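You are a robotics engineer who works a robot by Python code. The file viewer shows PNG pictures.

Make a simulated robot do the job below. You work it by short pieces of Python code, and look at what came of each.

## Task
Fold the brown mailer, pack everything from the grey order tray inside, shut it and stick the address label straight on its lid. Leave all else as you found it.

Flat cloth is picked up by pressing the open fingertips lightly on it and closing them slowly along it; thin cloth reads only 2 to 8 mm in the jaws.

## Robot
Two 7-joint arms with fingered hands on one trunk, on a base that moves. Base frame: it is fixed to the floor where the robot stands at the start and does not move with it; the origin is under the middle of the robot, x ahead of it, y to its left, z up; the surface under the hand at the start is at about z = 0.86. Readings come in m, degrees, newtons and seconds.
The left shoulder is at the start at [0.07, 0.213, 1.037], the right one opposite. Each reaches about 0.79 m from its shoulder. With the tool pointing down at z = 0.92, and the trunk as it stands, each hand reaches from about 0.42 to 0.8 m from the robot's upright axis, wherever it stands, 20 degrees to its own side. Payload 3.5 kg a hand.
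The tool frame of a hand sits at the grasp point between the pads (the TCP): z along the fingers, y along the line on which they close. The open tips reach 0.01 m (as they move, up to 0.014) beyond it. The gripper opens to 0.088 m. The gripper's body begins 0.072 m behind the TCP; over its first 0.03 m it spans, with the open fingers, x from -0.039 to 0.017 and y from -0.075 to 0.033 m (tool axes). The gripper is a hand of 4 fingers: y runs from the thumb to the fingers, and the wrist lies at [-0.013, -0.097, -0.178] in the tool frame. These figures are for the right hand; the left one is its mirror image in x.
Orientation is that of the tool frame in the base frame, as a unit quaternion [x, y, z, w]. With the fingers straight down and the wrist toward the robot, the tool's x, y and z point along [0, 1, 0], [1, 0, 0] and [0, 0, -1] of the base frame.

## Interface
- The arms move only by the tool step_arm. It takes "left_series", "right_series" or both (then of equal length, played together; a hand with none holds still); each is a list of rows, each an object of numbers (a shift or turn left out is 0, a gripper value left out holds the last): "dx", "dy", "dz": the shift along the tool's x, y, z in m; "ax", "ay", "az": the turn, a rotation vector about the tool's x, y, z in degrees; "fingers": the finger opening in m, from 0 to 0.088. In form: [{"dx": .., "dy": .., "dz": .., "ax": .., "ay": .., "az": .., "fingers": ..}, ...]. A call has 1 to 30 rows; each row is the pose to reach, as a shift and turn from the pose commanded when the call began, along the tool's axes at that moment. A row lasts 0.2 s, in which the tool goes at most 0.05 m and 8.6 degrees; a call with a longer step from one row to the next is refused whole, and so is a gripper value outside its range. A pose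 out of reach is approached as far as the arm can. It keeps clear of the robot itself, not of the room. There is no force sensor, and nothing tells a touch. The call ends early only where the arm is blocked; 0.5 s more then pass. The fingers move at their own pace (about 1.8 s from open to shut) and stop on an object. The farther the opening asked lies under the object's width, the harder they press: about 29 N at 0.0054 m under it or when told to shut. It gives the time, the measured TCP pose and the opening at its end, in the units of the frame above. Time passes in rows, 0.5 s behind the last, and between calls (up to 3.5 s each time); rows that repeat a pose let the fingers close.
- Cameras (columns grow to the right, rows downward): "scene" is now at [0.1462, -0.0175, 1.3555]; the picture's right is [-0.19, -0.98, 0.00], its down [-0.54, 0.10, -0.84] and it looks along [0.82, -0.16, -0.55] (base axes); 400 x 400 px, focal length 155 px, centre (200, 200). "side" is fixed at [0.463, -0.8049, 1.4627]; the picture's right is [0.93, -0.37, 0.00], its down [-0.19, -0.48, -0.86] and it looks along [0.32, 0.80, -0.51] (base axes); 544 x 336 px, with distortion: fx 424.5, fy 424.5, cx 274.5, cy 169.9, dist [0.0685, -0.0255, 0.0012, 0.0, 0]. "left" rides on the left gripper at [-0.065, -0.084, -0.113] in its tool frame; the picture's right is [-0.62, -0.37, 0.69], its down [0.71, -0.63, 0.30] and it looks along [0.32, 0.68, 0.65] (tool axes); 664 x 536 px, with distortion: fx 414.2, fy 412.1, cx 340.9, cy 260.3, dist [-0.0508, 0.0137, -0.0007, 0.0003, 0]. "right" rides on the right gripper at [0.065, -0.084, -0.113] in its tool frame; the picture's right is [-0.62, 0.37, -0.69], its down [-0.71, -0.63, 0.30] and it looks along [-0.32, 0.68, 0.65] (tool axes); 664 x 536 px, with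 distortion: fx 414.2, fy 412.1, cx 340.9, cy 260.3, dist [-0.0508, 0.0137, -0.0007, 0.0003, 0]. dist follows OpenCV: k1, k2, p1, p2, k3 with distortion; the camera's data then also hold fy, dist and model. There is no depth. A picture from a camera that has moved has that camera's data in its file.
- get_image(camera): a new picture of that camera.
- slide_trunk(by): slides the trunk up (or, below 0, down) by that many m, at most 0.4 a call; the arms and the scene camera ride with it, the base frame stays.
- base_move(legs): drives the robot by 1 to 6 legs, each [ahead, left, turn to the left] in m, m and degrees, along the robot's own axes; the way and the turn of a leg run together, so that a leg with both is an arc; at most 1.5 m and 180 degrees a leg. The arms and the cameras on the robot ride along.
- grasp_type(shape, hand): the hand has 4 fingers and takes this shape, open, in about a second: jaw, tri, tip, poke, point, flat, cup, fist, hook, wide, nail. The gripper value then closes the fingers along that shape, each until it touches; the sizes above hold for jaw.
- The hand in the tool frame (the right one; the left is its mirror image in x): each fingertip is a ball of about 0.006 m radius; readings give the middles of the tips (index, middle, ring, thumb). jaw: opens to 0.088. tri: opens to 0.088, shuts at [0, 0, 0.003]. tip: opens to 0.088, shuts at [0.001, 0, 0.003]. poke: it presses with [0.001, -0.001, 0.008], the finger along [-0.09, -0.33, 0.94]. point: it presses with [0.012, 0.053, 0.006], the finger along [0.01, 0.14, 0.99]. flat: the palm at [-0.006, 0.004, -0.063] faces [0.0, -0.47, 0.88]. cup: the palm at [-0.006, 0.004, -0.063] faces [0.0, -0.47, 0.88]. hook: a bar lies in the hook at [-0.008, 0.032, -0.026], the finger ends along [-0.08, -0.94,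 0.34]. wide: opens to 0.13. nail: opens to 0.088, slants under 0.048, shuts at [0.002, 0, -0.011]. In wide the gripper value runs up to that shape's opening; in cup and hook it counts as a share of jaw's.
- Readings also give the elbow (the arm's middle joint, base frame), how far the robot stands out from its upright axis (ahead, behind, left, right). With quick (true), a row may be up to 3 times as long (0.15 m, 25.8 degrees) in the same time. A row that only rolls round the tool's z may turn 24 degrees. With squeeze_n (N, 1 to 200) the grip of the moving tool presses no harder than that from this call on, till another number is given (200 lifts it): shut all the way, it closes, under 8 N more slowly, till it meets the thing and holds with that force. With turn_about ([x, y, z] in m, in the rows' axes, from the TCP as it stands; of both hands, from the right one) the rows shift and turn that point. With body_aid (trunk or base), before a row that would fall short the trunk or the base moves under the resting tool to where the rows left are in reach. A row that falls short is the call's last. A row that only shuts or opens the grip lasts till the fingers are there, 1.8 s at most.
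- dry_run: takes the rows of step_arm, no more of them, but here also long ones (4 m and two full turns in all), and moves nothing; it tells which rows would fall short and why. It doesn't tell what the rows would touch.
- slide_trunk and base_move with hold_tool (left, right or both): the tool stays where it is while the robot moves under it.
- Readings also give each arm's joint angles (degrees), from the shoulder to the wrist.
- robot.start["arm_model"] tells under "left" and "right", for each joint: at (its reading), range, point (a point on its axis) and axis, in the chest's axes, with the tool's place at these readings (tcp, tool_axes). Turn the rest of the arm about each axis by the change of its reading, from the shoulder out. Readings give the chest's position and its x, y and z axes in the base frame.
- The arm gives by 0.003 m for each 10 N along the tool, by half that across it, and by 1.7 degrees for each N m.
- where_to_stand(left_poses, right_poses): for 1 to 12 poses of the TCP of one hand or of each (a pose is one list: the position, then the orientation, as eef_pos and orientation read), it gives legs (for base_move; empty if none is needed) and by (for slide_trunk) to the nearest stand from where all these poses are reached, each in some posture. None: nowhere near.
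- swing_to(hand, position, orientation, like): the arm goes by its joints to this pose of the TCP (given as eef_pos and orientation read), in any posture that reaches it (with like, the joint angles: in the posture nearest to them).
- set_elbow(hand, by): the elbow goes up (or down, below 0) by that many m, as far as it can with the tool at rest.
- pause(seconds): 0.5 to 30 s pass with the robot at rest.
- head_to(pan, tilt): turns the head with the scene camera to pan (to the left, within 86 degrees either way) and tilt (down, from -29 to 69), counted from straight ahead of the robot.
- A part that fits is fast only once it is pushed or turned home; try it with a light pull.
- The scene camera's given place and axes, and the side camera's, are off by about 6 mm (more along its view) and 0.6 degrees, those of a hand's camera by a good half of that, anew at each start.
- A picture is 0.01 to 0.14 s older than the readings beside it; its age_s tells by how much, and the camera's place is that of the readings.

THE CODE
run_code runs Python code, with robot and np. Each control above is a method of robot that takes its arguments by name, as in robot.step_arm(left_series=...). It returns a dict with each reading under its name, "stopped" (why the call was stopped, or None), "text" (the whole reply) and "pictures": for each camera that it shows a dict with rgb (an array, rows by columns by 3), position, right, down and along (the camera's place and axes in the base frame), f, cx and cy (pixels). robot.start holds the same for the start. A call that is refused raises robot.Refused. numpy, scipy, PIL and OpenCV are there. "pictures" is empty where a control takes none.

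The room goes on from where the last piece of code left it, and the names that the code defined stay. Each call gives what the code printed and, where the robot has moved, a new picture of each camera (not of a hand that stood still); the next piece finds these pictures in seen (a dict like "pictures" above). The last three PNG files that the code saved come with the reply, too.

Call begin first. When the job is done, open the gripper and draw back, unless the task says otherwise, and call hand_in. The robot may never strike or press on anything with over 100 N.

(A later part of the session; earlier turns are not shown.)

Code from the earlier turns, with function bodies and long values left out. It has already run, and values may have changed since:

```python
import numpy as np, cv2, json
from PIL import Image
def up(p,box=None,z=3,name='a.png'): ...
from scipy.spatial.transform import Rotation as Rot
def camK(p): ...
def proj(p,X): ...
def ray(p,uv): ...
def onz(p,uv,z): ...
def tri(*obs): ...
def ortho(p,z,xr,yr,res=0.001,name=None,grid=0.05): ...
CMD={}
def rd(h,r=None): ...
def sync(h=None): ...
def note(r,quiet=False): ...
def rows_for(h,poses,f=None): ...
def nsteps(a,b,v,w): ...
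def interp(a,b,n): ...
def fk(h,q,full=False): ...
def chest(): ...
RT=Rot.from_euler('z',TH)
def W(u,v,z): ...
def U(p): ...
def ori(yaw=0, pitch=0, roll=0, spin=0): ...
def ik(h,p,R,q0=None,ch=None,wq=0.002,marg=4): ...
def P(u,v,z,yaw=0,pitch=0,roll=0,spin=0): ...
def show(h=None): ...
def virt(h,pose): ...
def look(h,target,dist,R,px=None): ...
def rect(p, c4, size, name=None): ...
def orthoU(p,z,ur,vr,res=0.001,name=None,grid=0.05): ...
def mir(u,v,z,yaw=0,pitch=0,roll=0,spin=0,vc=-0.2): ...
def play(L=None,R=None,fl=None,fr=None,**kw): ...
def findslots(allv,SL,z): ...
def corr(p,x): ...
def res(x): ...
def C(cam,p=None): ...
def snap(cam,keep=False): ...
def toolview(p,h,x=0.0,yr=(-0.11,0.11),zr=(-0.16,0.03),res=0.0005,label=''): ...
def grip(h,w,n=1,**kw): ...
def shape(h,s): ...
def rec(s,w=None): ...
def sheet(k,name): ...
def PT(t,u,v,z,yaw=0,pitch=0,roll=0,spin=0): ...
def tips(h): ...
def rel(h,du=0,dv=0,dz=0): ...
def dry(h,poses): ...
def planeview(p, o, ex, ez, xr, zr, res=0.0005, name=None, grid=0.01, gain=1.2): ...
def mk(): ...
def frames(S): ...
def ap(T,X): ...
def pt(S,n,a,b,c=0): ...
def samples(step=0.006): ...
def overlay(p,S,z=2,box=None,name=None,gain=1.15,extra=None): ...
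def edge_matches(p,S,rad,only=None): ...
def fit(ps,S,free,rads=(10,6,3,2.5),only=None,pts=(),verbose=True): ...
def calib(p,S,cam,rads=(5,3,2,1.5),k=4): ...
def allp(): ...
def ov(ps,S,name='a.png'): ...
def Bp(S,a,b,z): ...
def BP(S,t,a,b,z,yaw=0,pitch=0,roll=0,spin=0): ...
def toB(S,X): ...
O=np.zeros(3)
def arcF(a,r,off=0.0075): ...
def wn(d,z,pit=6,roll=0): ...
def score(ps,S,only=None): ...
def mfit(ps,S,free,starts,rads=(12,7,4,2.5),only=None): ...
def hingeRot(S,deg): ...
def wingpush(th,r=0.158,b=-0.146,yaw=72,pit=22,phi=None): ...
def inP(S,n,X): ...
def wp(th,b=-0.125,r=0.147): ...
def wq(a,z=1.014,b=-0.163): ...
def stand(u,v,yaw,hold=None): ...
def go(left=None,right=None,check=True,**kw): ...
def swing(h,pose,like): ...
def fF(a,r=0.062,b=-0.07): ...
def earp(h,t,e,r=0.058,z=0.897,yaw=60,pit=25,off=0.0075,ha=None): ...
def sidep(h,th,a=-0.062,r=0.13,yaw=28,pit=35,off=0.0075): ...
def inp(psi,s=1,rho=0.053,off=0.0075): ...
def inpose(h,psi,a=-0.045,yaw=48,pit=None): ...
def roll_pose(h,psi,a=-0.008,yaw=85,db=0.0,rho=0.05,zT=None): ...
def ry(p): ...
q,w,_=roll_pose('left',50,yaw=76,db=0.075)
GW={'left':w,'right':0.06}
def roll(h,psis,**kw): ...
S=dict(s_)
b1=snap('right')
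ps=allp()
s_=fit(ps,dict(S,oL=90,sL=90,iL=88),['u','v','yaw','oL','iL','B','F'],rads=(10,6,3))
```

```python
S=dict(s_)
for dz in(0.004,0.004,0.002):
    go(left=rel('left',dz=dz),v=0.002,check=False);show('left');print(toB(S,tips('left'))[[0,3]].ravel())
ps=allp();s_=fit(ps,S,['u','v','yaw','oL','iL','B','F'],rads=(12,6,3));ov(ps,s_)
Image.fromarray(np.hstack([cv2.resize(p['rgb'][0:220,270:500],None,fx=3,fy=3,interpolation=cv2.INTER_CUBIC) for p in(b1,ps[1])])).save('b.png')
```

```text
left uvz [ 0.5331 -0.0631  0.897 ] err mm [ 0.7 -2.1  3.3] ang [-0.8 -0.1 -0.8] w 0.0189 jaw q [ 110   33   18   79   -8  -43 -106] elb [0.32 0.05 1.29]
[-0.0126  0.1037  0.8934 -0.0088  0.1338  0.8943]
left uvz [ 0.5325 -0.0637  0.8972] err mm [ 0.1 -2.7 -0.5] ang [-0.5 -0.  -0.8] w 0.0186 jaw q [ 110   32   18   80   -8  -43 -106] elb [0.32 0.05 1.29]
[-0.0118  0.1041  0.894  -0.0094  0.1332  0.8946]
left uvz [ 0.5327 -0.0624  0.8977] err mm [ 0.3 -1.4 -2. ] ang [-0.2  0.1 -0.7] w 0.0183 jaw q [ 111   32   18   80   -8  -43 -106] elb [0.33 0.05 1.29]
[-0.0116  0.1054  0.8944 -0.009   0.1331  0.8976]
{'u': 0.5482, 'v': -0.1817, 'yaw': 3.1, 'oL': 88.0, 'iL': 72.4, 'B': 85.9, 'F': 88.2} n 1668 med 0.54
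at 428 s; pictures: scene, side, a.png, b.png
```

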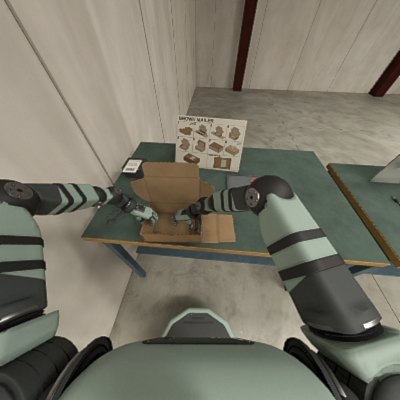

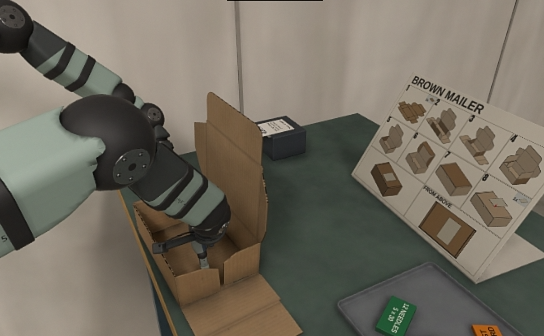

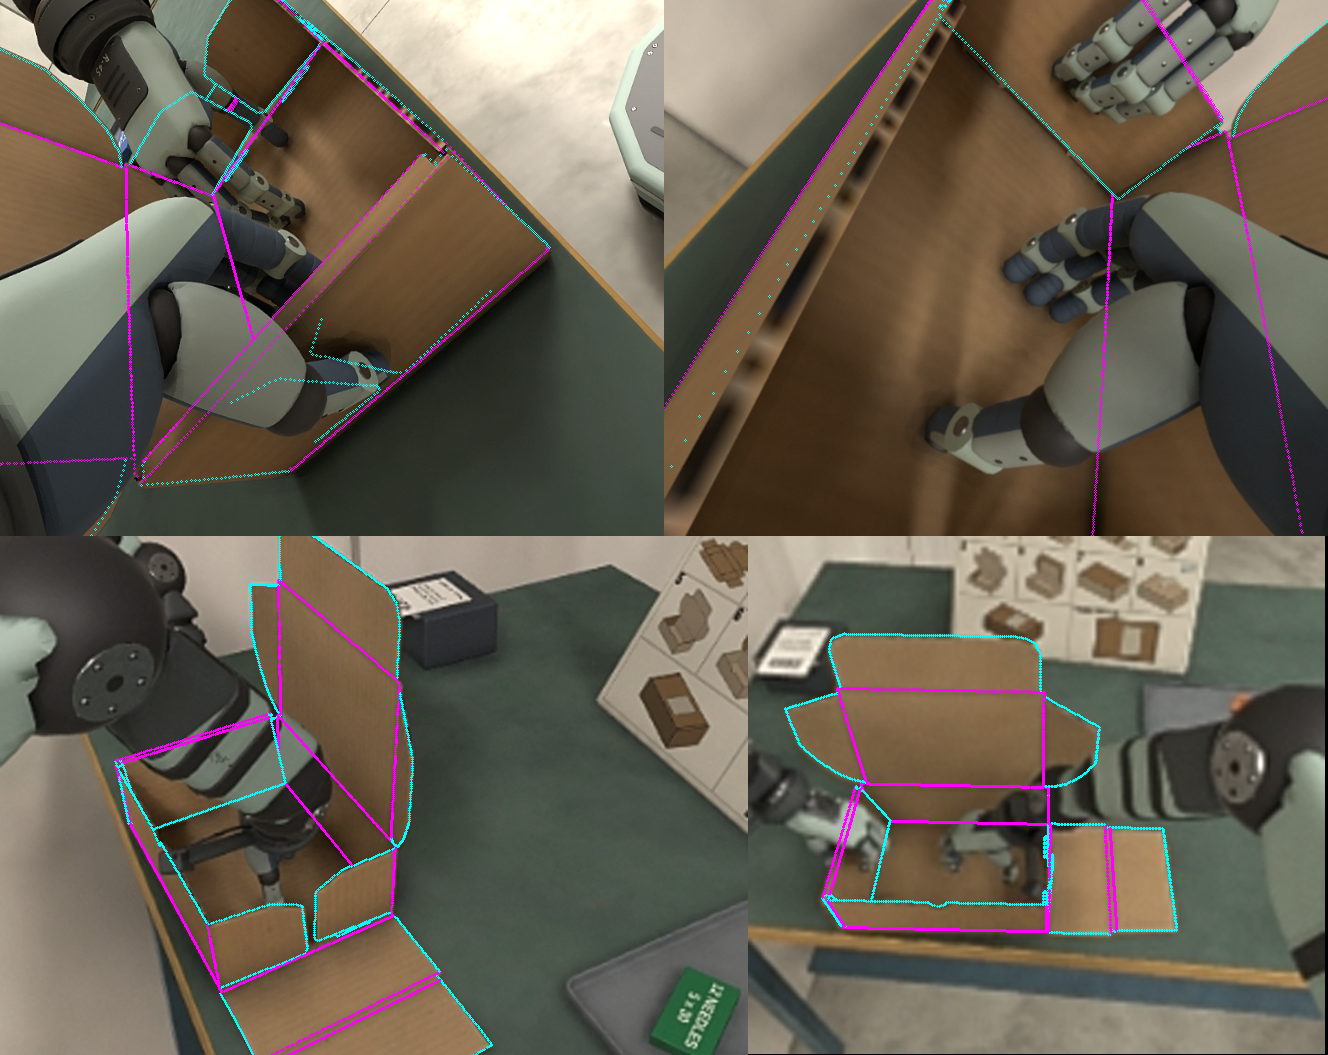

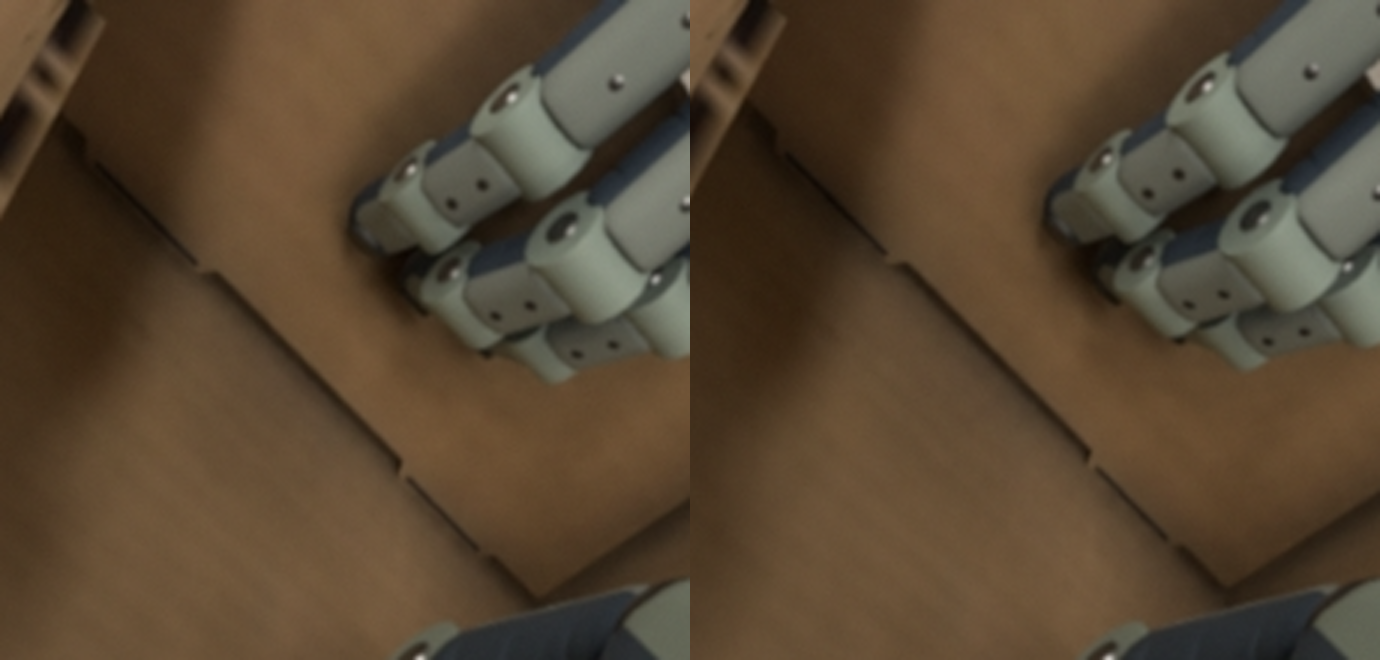

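```python
S=dict(s_)
grip('left',0.0,squeeze_n=200);note(robot.pause(seconds=1));show('left');print(toB(S,tips('left'))[[0,3]].ravel())
def turn(h,deg,axis_b):  # turn about the TCP, axis given in box axes (a,b,z)
    p,R=CMD[h];ax=RT.apply(Rot.from_euler('z',S['yaw'],degrees=True).apply(axis_b));return (p,Rot.from_rotvec(ax*np.radians(deg))*R)
for k in range(3):
    go(left=turn('left',-4,[1,0,0]),w=1,check=False);show('left');print(toB(S,tips('left'))[[0,3]].ravel())
ps=allp();s_=fit(ps,S,['u','v','yaw','oL','iL','B','F'],rads=(12,6,3));ov(ps,s_)
Image.fromarray(np.hstack([cv2.resize(p['rgb'][0:220,270:500],None,fx=3,fy=3,interpolation=cv2.INTER_CUBIC) for p in(b1,ps[1])])).save('b.png')
```

```text
left uvz [ 0.5333 -0.0608  0.8988] err mm [ 0.9  0.2 -0.9] ang [-0.1 -0.  -0.3] w 0.006 jaw q [ 111   32   17   80   -8  -43 -105] elb [0.33 0.05 1.29]
[-0.0138  0.1149  0.8969 -0.0105  0.1305  0.8972]
left uvz [ 0.5333 -0.0608  0.8988] err mm [ 0.9  0.2 -0.9] ang [ 0.  -0.  -0.4] w 0.0057 jaw q [ 109   35   19   78  -10  -46 -106] elb [0.32 0.06 1.28]
[-0.0135  0.1133  0.8963 -0.0105  0.1304  0.8966]
left uvz [ 0.5332 -0.0603  0.8993] err mm [ 0.8  0.6 -0.4] ang [ 0.2 -0.3 -0. ] w 0.0056 jaw q [ 106   37   21   76  -13  -48 -105] elb [0.31 0.07 1.27]
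[-0.0147  0.114   0.8972 -0.0095  0.1293  0.8961]
left uvz [ 0.5331 -0.0604  0.899 ] err mm [ 0.7  0.5 -0.7] ang [ 0.4  0.2 -0.1] w 0.0053 jaw q [ 103   39   24   73  -15  -52 -104] elb [0.31 0.08 1.25]
[-0.0148  0.1138  0.8974 -0.0097  0.129   0.8953]
{'u': 0.5475, 'v': -0.1818, 'yaw': 3.5, 'oL': 89.9, 'iL': 89.8, 'B': 85.9, 'F': 88.2} n 1731 med 0.55
at 435 s; pictures: scene, left, side, a.png, b.png
```

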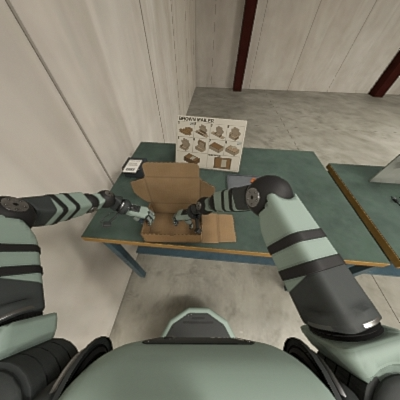

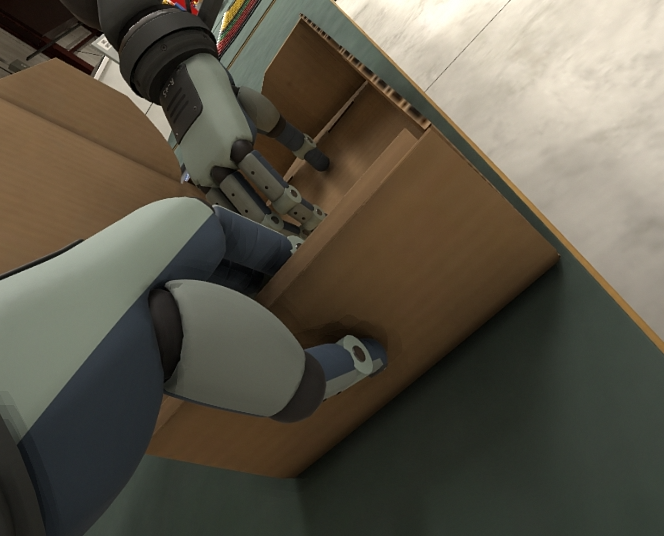

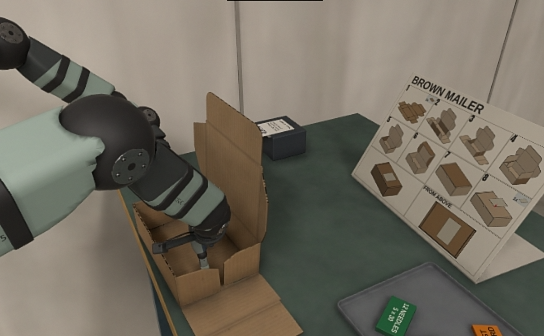

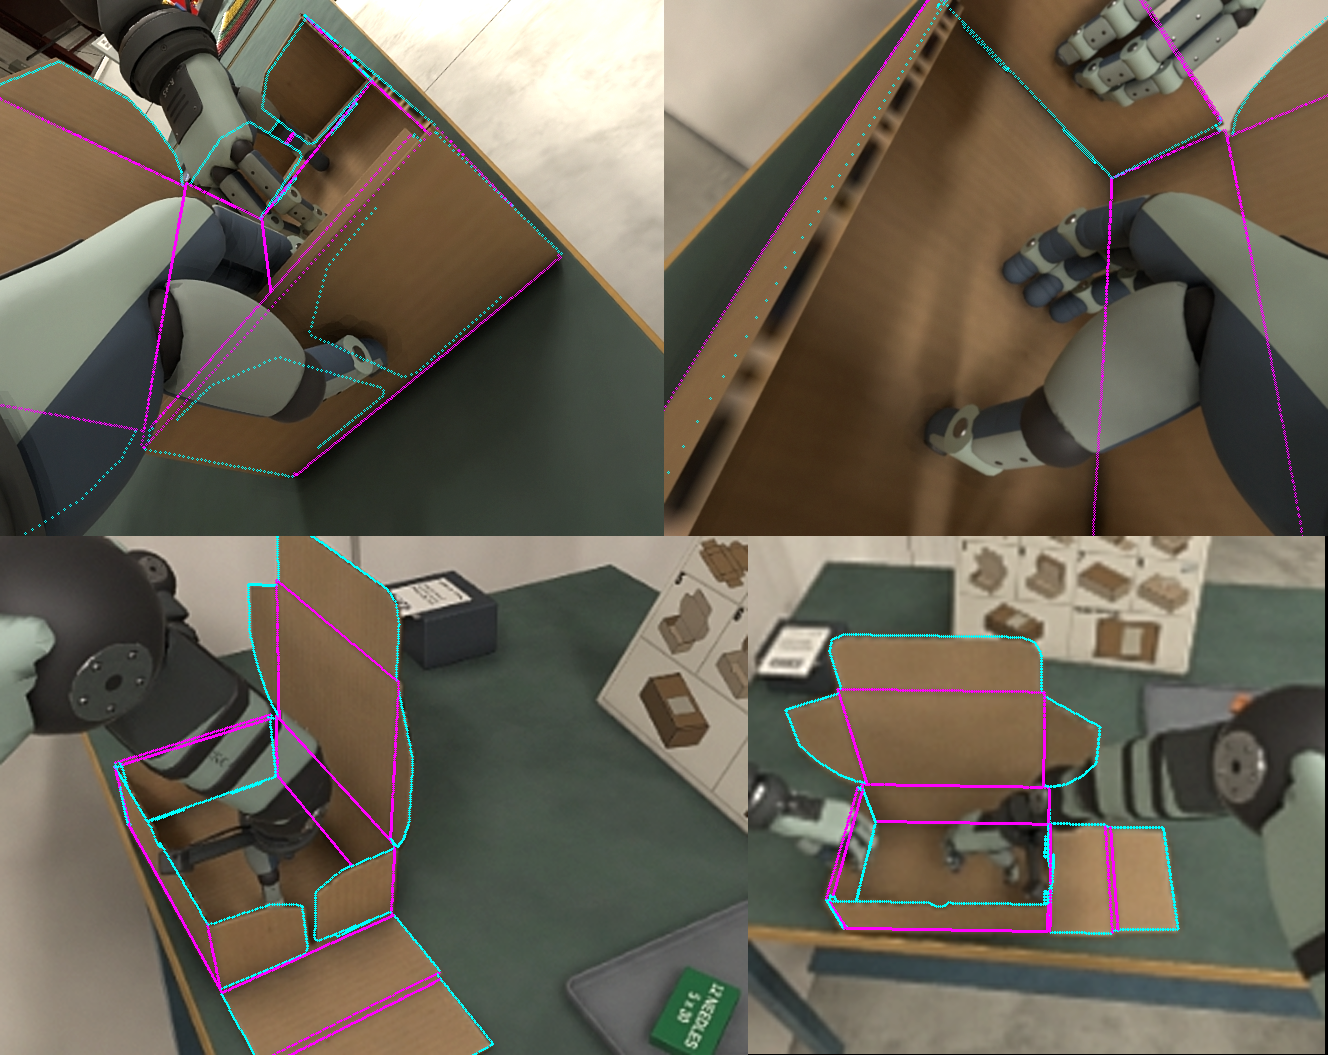

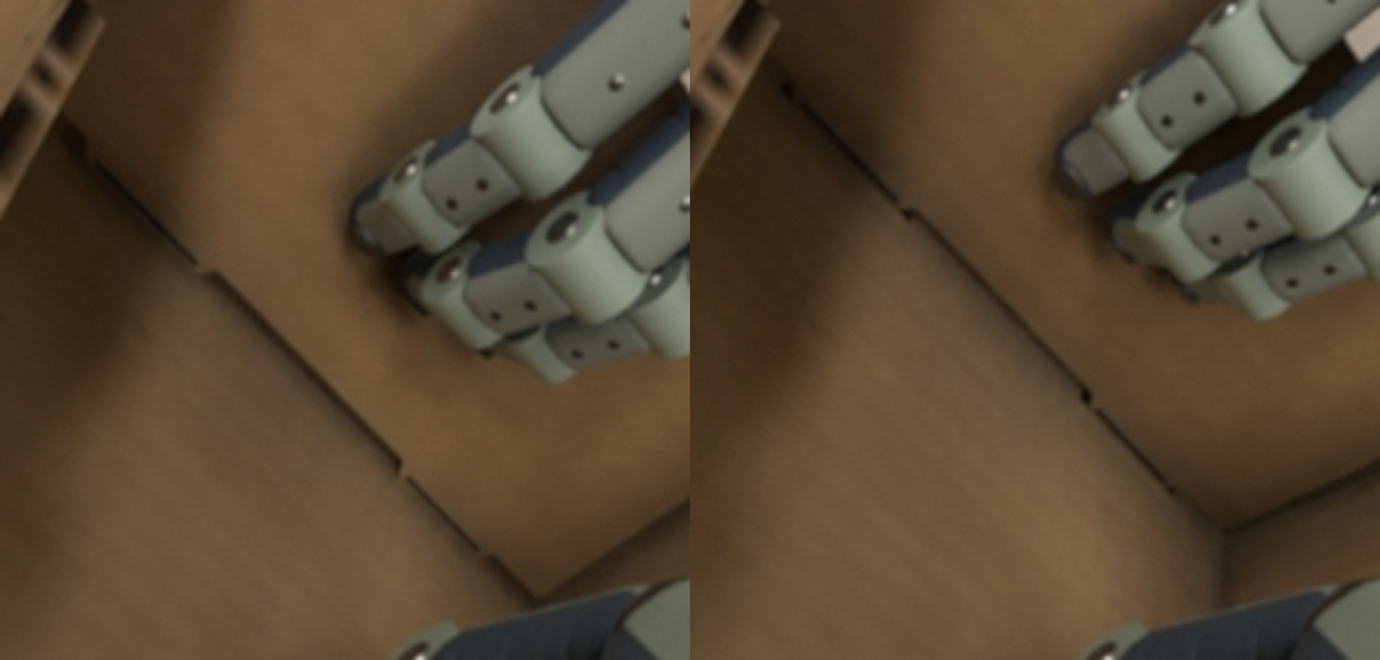

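```python
S=dict(s_)
go(left=turn('left',14,[1,0,0]),w=2,check=False);go(left=rel('left',dz=-0.003),v=0.002,check=False);show('left')
go(left=rel('left',dz=0.002),check=False)
grip('left',0.02);grip('left',0.05);note(robot.pause(seconds=1));show('left')
ps=allp();s_=fit(ps,S,['u','v','yaw','oL','iL','B','F'],rads=(12,6,3));ov(ps,s_)
Image.fromarray(np.hstack([cv2.resize(p['rgb'][0:220,270:500],None,fx=3,fy=3,interpolation=cv2.INTER_CUBIC) for p in(b1,ps[1])])).save('b.png')
```

```text
left uvz [ 0.5323 -0.0613  0.8986] err mm [-0.1 -0.3  1.9] ang [-0.1 -0.1 -0.2] w 0.0049 jaw q [ 112   32   18   81   -5  -42 -106] elb [0.32 0.05 1.29]
left uvz [ 0.5312 -0.0624  0.8987] err mm [-1.1 -1.5 -0. ] ang [-0.2 -0.1 -0.3] w 0.0483 jaw q [ 112   32   18   81   -5  -42 -106] elb [0.33 0.05 1.29]
{'u': 0.5475, 'v': -0.1824, 'yaw': 3.5, 'oL': 88.2, 'iL': 86.2, 'B': 86.0, 'F': 88.0} n 1624 med 0.57
at 441 s; pictures: scene, left, side, a.png, b.png
```

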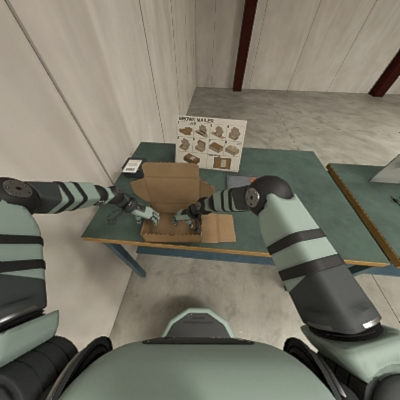

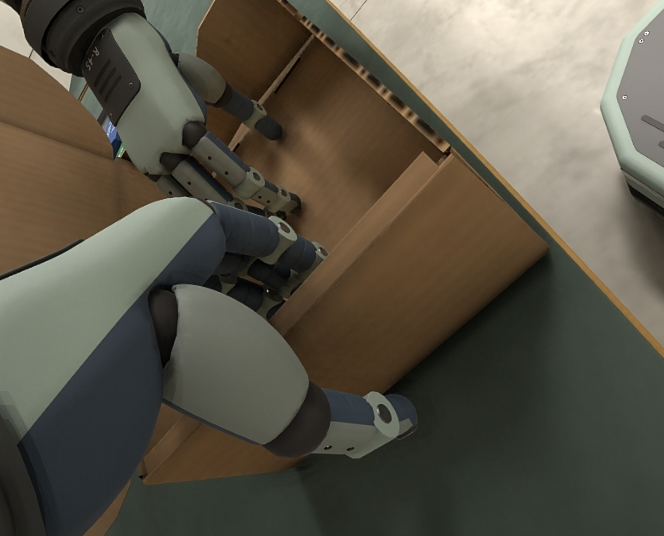

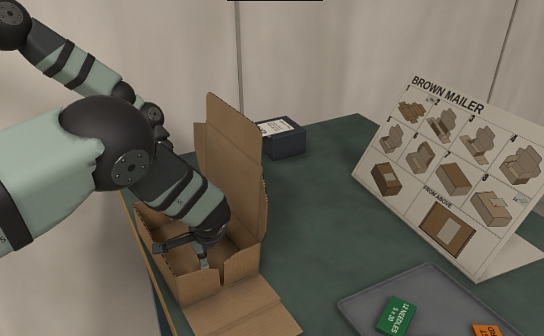

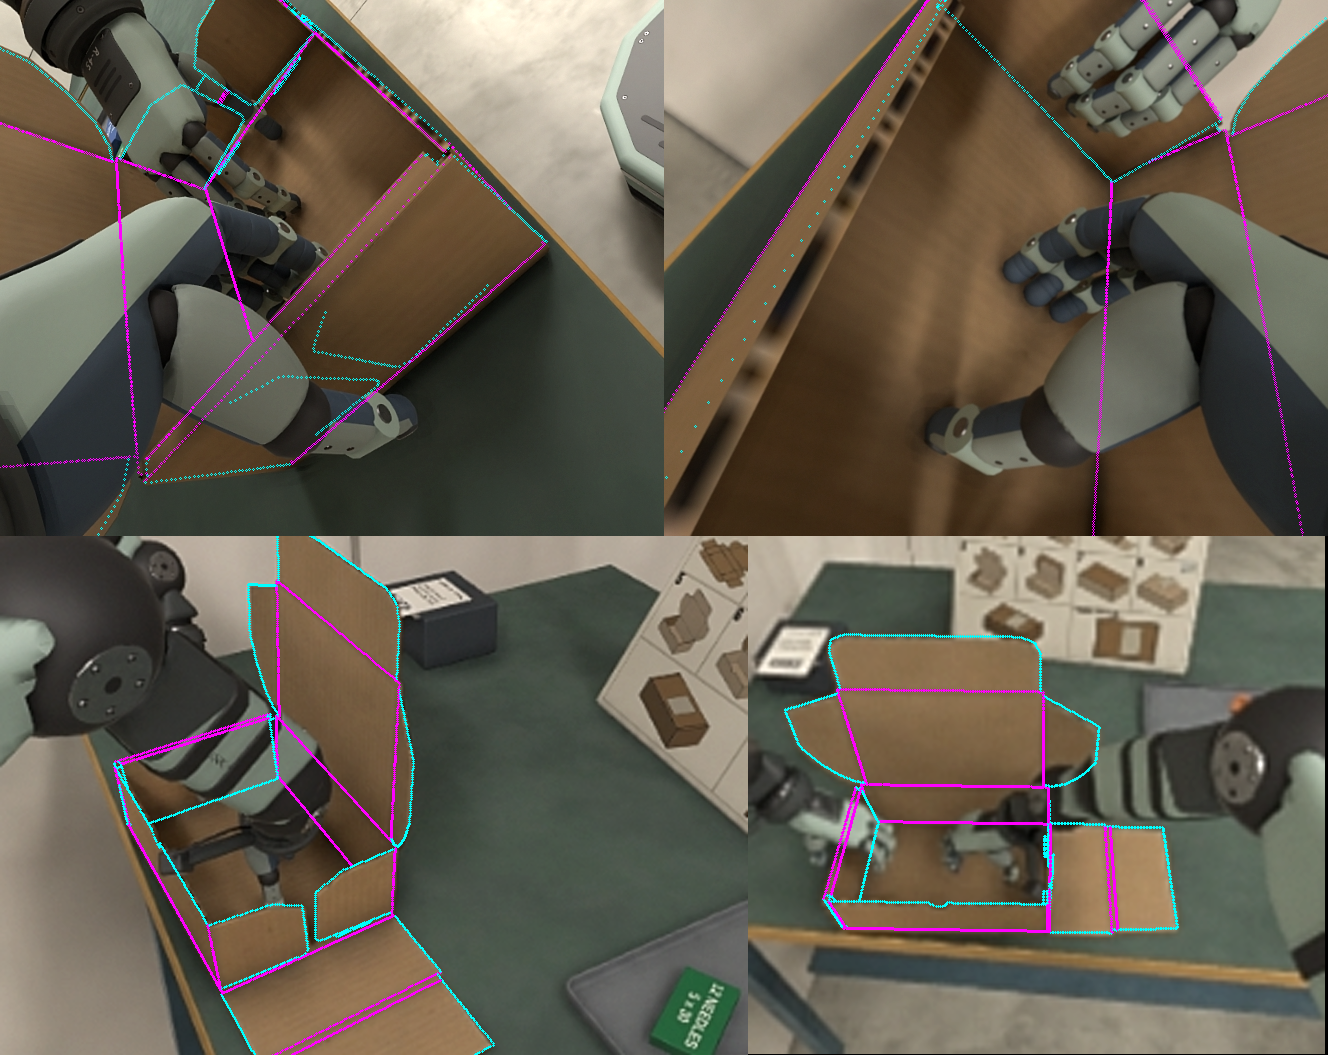

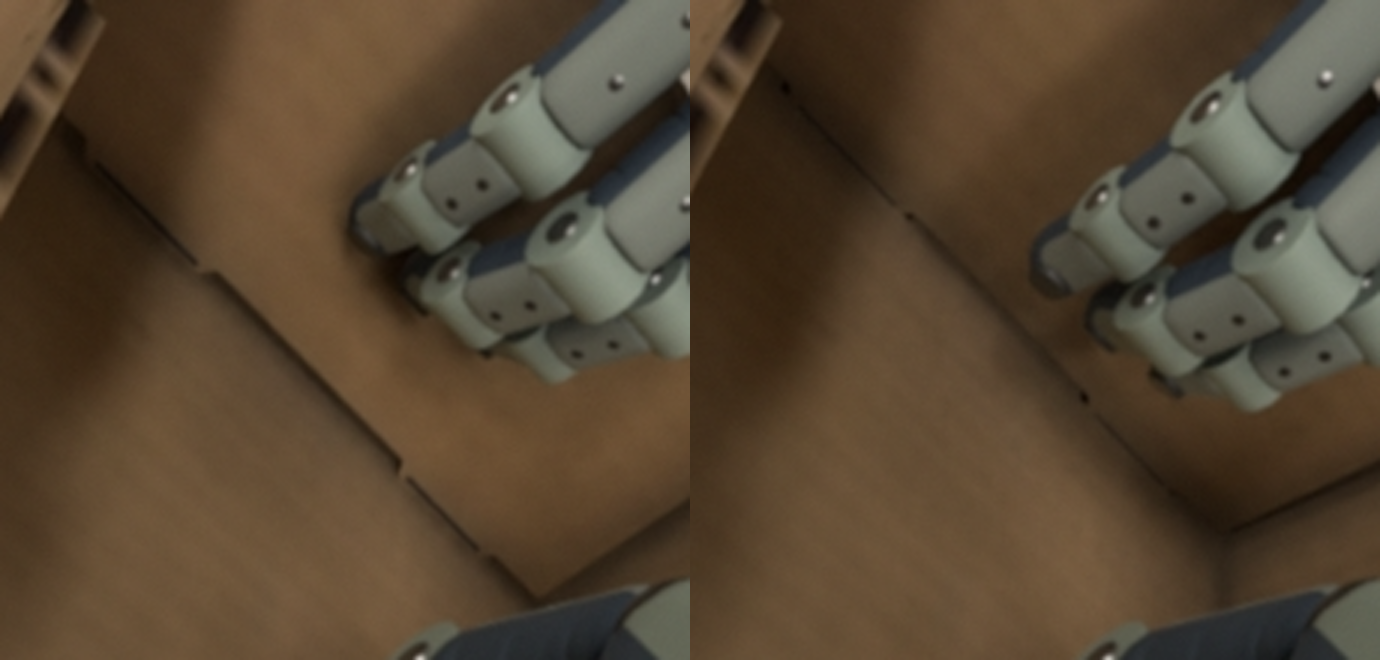

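```python
S=dict(s_,oL=89,sL=92,iL=88)
go(right=rel('right',dz=0.02),v=0.008);go(right=[BP(S,O,-0.01,-0.05,0.98,70),BP(S,O,-0.02,-0.28,1.03,55)])
grip('left',0.0,squeeze_n=15)
def carry(h,S1,S2,dz=0):
    p,R=CMD[h];loc=toB(S1,U(p));return (W(*Bp(S2,loc[0],loc[1],loc[2]+dz)),Rot.from_euler('z',S2['yaw']-S1['yaw'],degrees=True)*R)
S2=dict(S,u=0.527,v=-0.30,yaw=-2)
go(left=carry('left',S,S2),right=rel('right',dv=-0.10),v=0.007,w=1);show()
ps=allp();S=fit(ps,S2,['u','v','yaw','B','F','eFR','eBR','wR','lid'],rads=(16,10,6,3));ov(ps,S)
```

```text
left uvz [ 0.5231 -0.1797  0.8985] err mm [-0.5 -2.  -0.2] ang [-0.2  0.1 -0.1] w 0.0003 jaw q [ 111   22   25   88   -3  -33 -101] elb [ 0.35 -0.    1.3 ]
right uvz [ 0.5482 -0.5645  1.0294] err mm [ 3.3 -1.4 -0.6] ang [ 0.2 -0.1  0.5] w 0.0586 jaw q [144  27 -12 106 -25 -24 -69] elb [ 0.31 -0.67  1.42]
{'u': 0.5326, 'v': -0.3027, 'yaw': 0.4, 'B': 93.4, 'F': 89.9, 'eFR': 84.8, 'eBR': 84.6, 'wR': 31.4, 'lid': -17.0} n 956 med 0.94
at 452 s; pictures: scene, right, left, side, a.png
```

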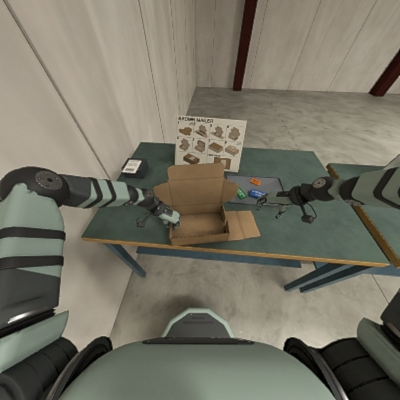

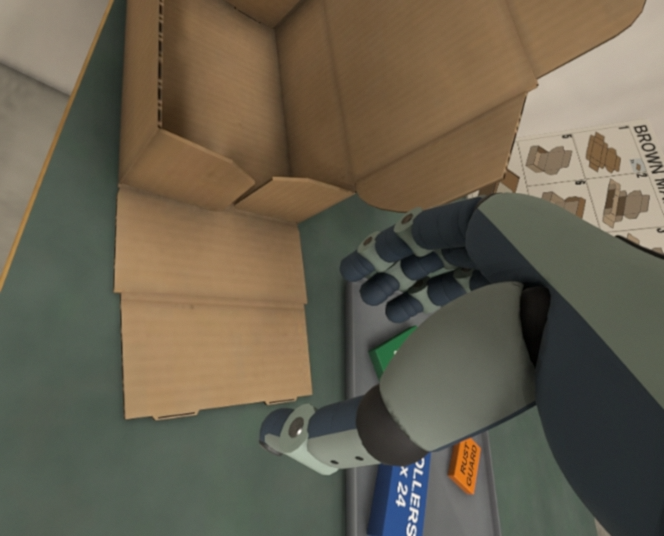

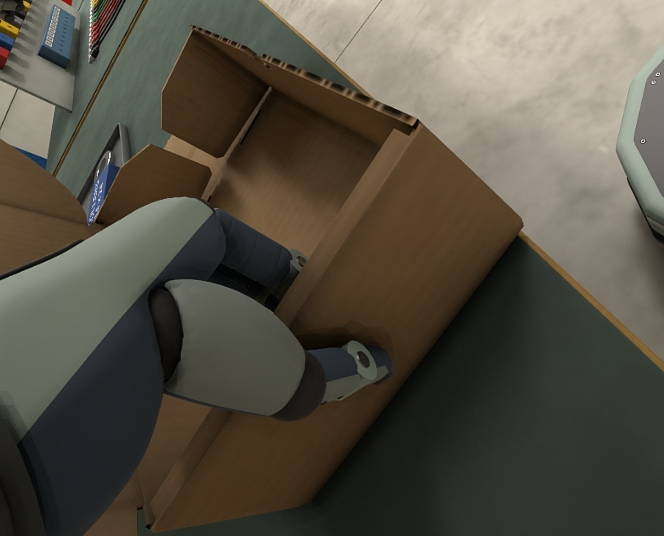

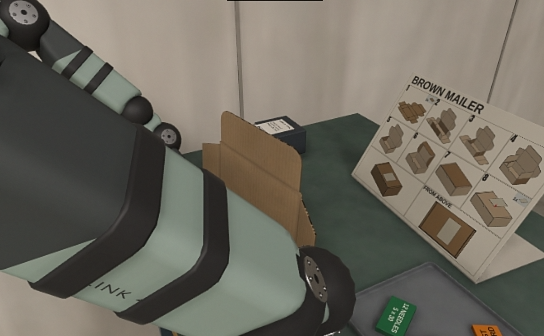

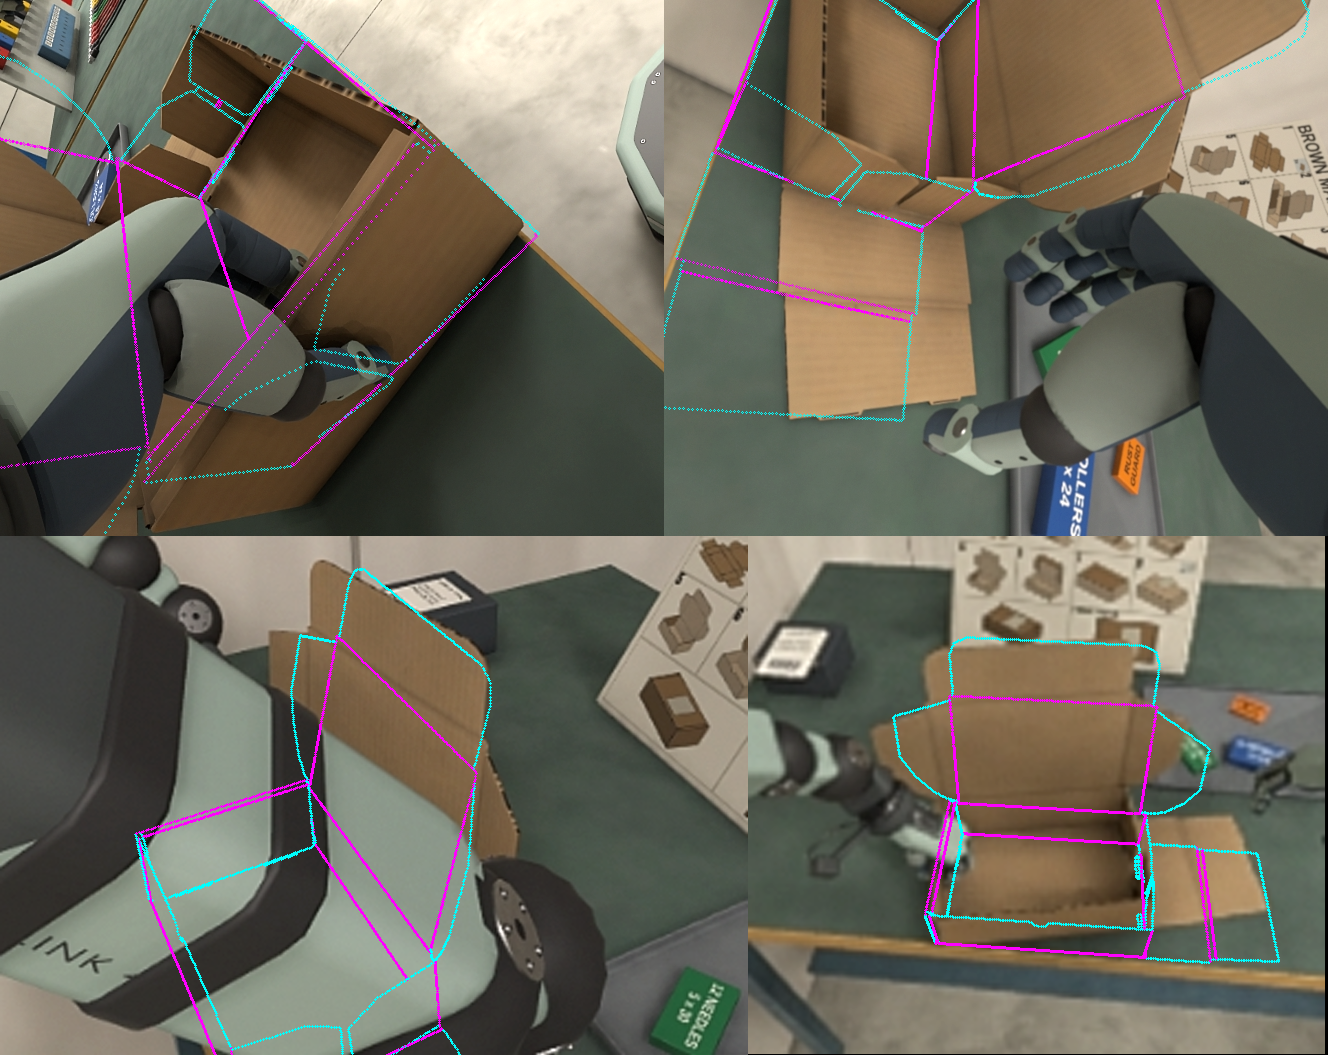

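```python
S.update(u=.556,v=-.297,yaw=13,z=.861,rx=0,ry=0,F=89,B=86,lid=0,wR=20,wL=1,eFR=86,eBR=88)
print(S)
ps=allp()
ov(ps,S,'ov.png')
show('left');show('right')
```

```text
{'u': 0.556, 'v': -0.297, 'z': 0.861, 'yaw': 13, 'rx': 0, 'ry': 0, 'F': 89, 'B': 86, 'lid': 0, 'tuck': 0, 'eFL': np.float64(86.38047154748834), 'eBL': np.float64(86.19368217075458), 'wL': 1, 'oL': 89, 'sL': 92, 'iL': 88, 'eFR': 86, 'eBR': 88, 'wR': 20, 'oR': np.float64(0.00635032721817998), 'sR': 0.0, 'iR': 0.0}
left uvz [ 0.5231 -0.1797  0.8985] err mm [-0.5 -2.  -0.2] ang [-0.2  0.1 -0.1] w 0.0003 jaw q [ 111   22   25   88   -3  -33 -101] elb [ 0.35 -0.    1.3 ]
right uvz [ 0.5482 -0.5645  1.0294] err mm [ 3.3 -1.4 -0.6] ang [ 0.2 -0.1  0.5] w 0.0586 jaw q [144  27 -12 106 -25 -24 -69] elb [ 0.31 -0.67  1.42]
at 452 s; pictures: ov.png
```

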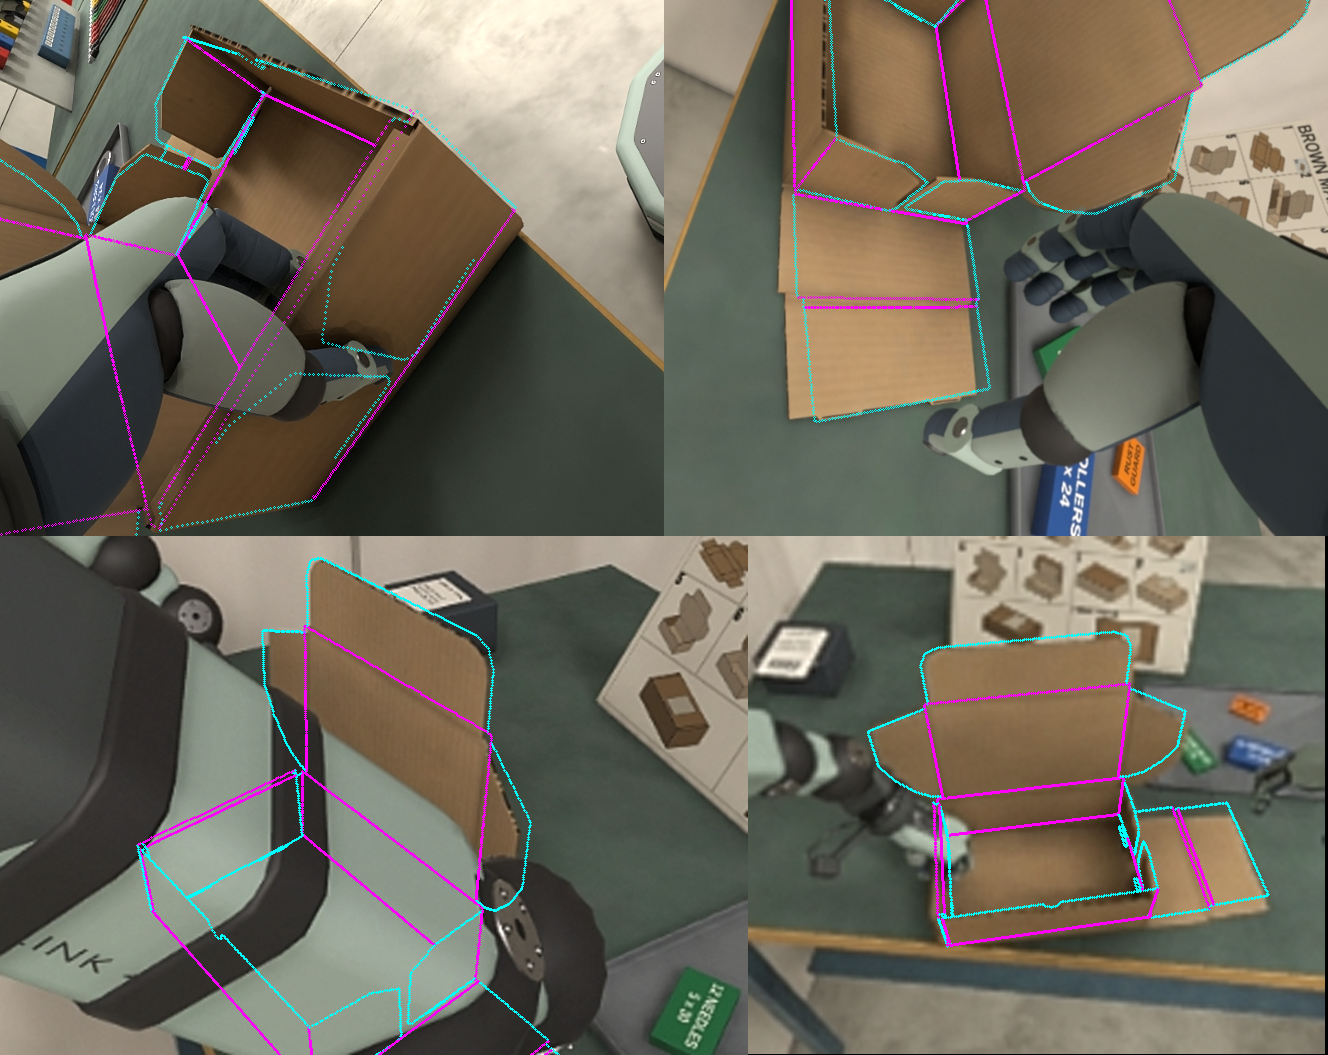

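```python
S=mfit(ps,S,['u','v','yaw'],[dict(yaw=10,u=.55),dict(yaw=11,u=.548),dict(yaw=9,u=.546)])
S=fit(ps,S,['u','v','yaw','B','lid','wR','wL','eFR','eBR','tuck'],(6,4,2.5))
ov(ps,S,'ov.png')
for k in ['left','right']: print(k,toB(S,np.array(tips(k))) if tips(k) is not None else None)
```

```text
1370 {'u': 0.5526, 'v': -0.297, 'yaw': 10.6}
1371 {'u': 0.5526, 'v': -0.297, 'yaw': 10.6}
1371 {'u': 0.5526, 'v': -0.2971, 'yaw': 10.6}
{'u': 0.5528, 'v': -0.2972, 'yaw': 10.6, 'B': 87.4, 'lid': -1.8, 'wR': 21.7, 'wL': 0.1, 'eFR': 83.2, 'eBR': 89.6, 'tuck': 0.4} n 1404 med 0.61
left [[-0.0134  0.1158  0.8949]
 [ 0.0006  0.1148  0.8946]
 [ 0.0149  0.1143  0.8983]
 [-0.0066  0.1322  0.8957]]
right [[-0.0334 -0.2318  1.0265]
 [-0.0243 -0.2415  1.0261]
 [-0.0119 -0.2494  1.0298]
 [-0.0781 -0.2889  1.0276]]
at 452 s; pictures: ov.png
```

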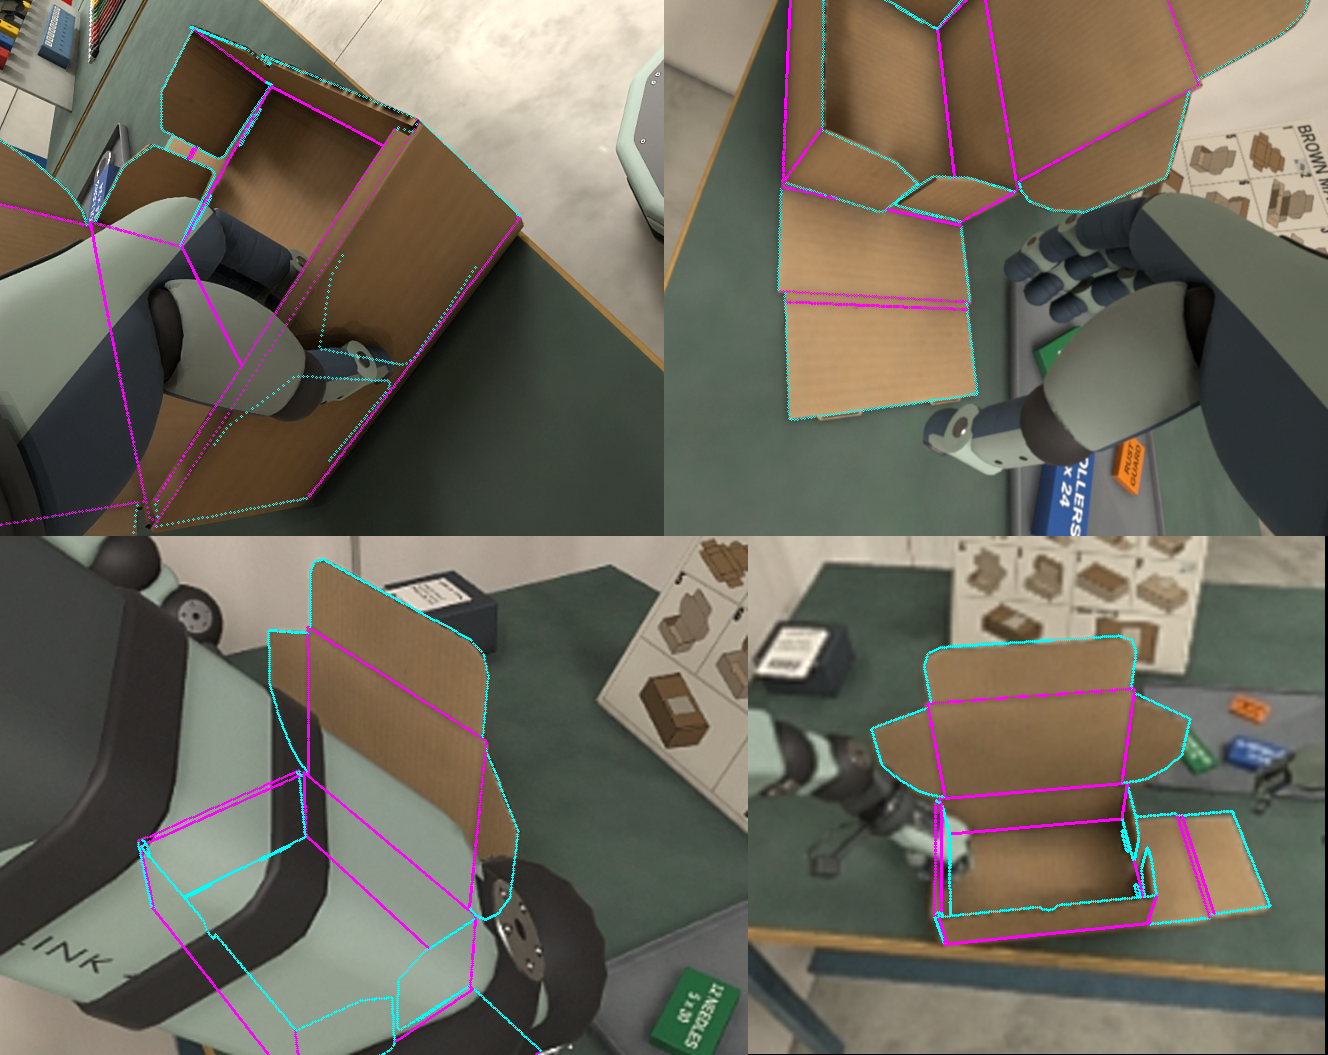

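```python
grip('left',0.04)
go(left=rel('left',dz=0.08))
grip('left',0.06)
go(left=BP(S,O,-0.005,0.035,0.98,-75))
go(left=BP(S,O,-0.005,0.035,0.89,-75))
go(left=BP(S,O,-0.005,0.035,0.8675,-75),v=0.008)
show('left');print(toB(S,np.array(tips('left'))))
ps=allp();S=fit(ps,S,['u','v','yaw'],(8,4,2.5));ov(ps,S,'ov.png')
```

```text
left uvz [ 0.5404 -0.2673  0.8733] err mm [-1.  -3.6  5.8] ang [-0.1 -0.4 -0.2] w 0.0581 jaw q [104  16  34  90   1  -7 -78] elb [ 0.37 -0.03  1.27]
[[-0.0026 -0.0035  0.8706]
 [ 0.0108  0.      0.8706]
 [ 0.0249  0.0023  0.8734]
 [-0.0159  0.0675  0.8711]]
{'u': 0.5516, 'v': -0.2961, 'yaw': 10.1} n 1254 med 0.62
at 460 s; pictures: scene, left, side, ov.png
```

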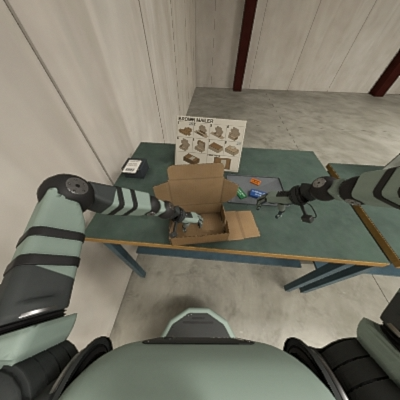

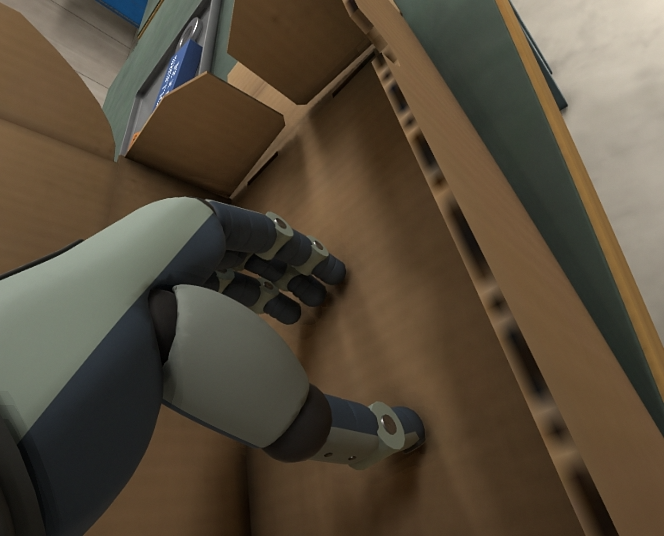

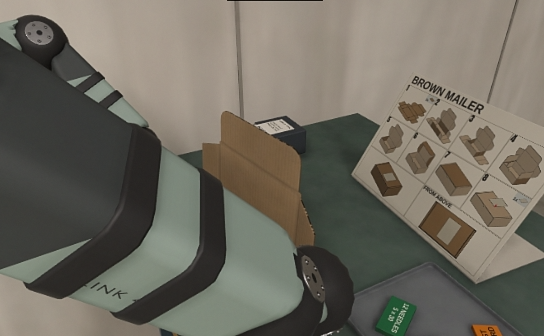

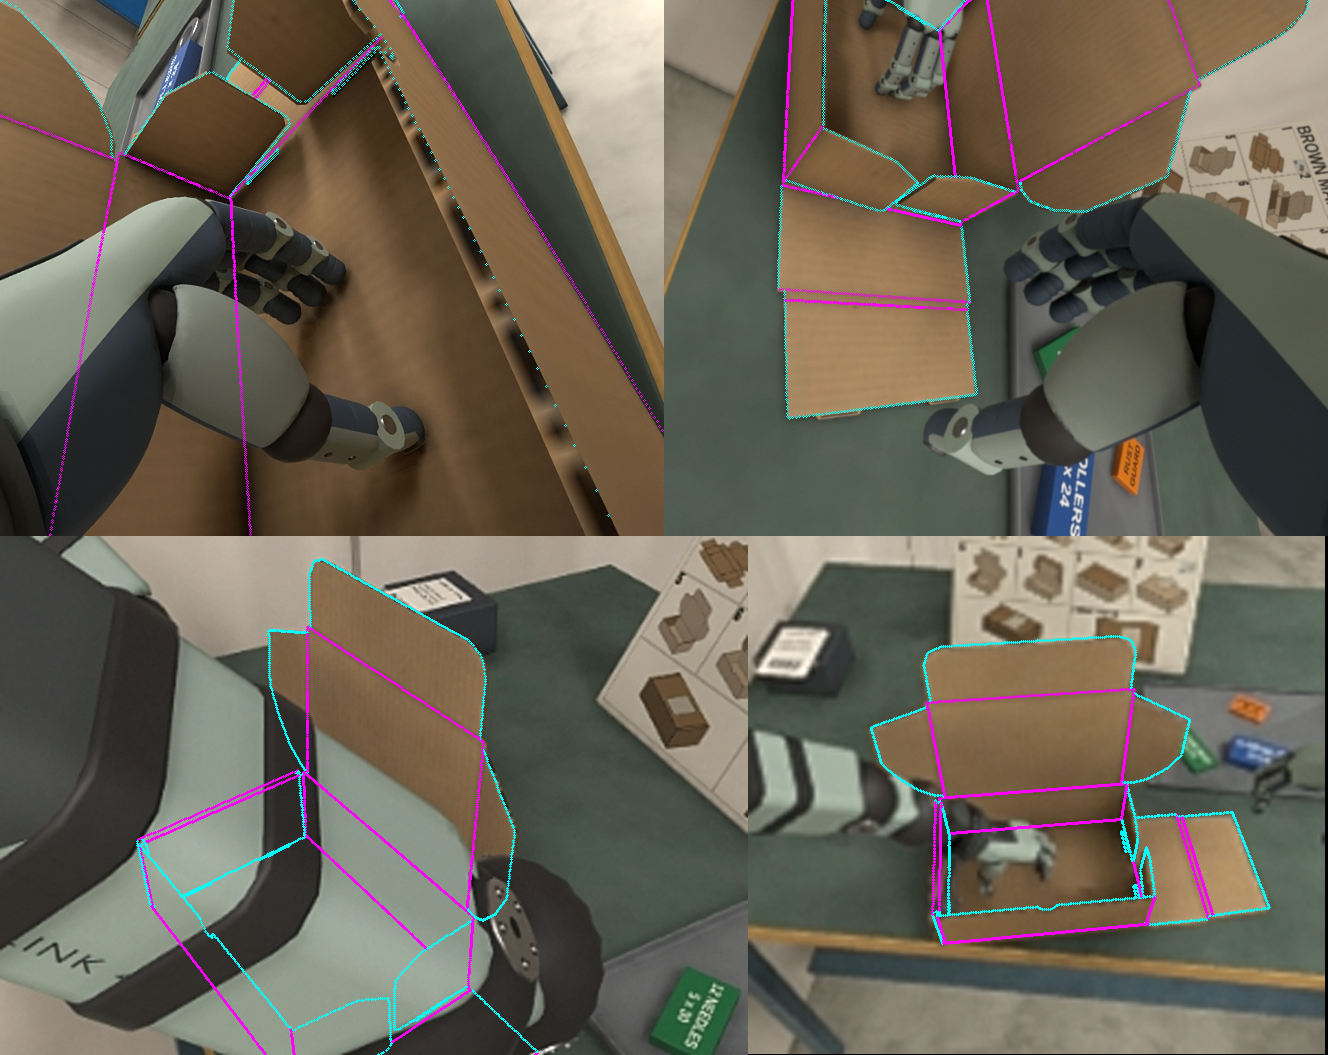

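```python
go(left=rel('left',dz=0.002),v=0.005)
S2=dict(S,u=0.527,v=-0.30,yaw=-2)
go(left=carry('left',S,S2),v=0.006,w=2)
show('left')
ps=allp();S=mfit(ps,S2,['u','v','yaw'],[{},dict(yaw=3,u=.535),dict(yaw=8,u=.545)]);ov(ps,S,'ov.png')
```

```text
left uvz [ 0.5244 -0.2672  0.873 ] err mm [ 0.5 -1.   3.5] ang [-0.2 -0.1  0.1] w 0.0598 jaw q [105  15  32  90  -3 -15 -87] elb [ 0.37 -0.03  1.27]
718 {'u': 0.53, 'v': -0.3018, 'yaw': 0.0}
657 {'u': 0.5299, 'v': -0.3009, 'yaw': 2.7}
1293 {'u': 0.551, 'v': -0.2964, 'yaw': 10.4}
at 462 s; pictures: scene, left, side, ov.png
```

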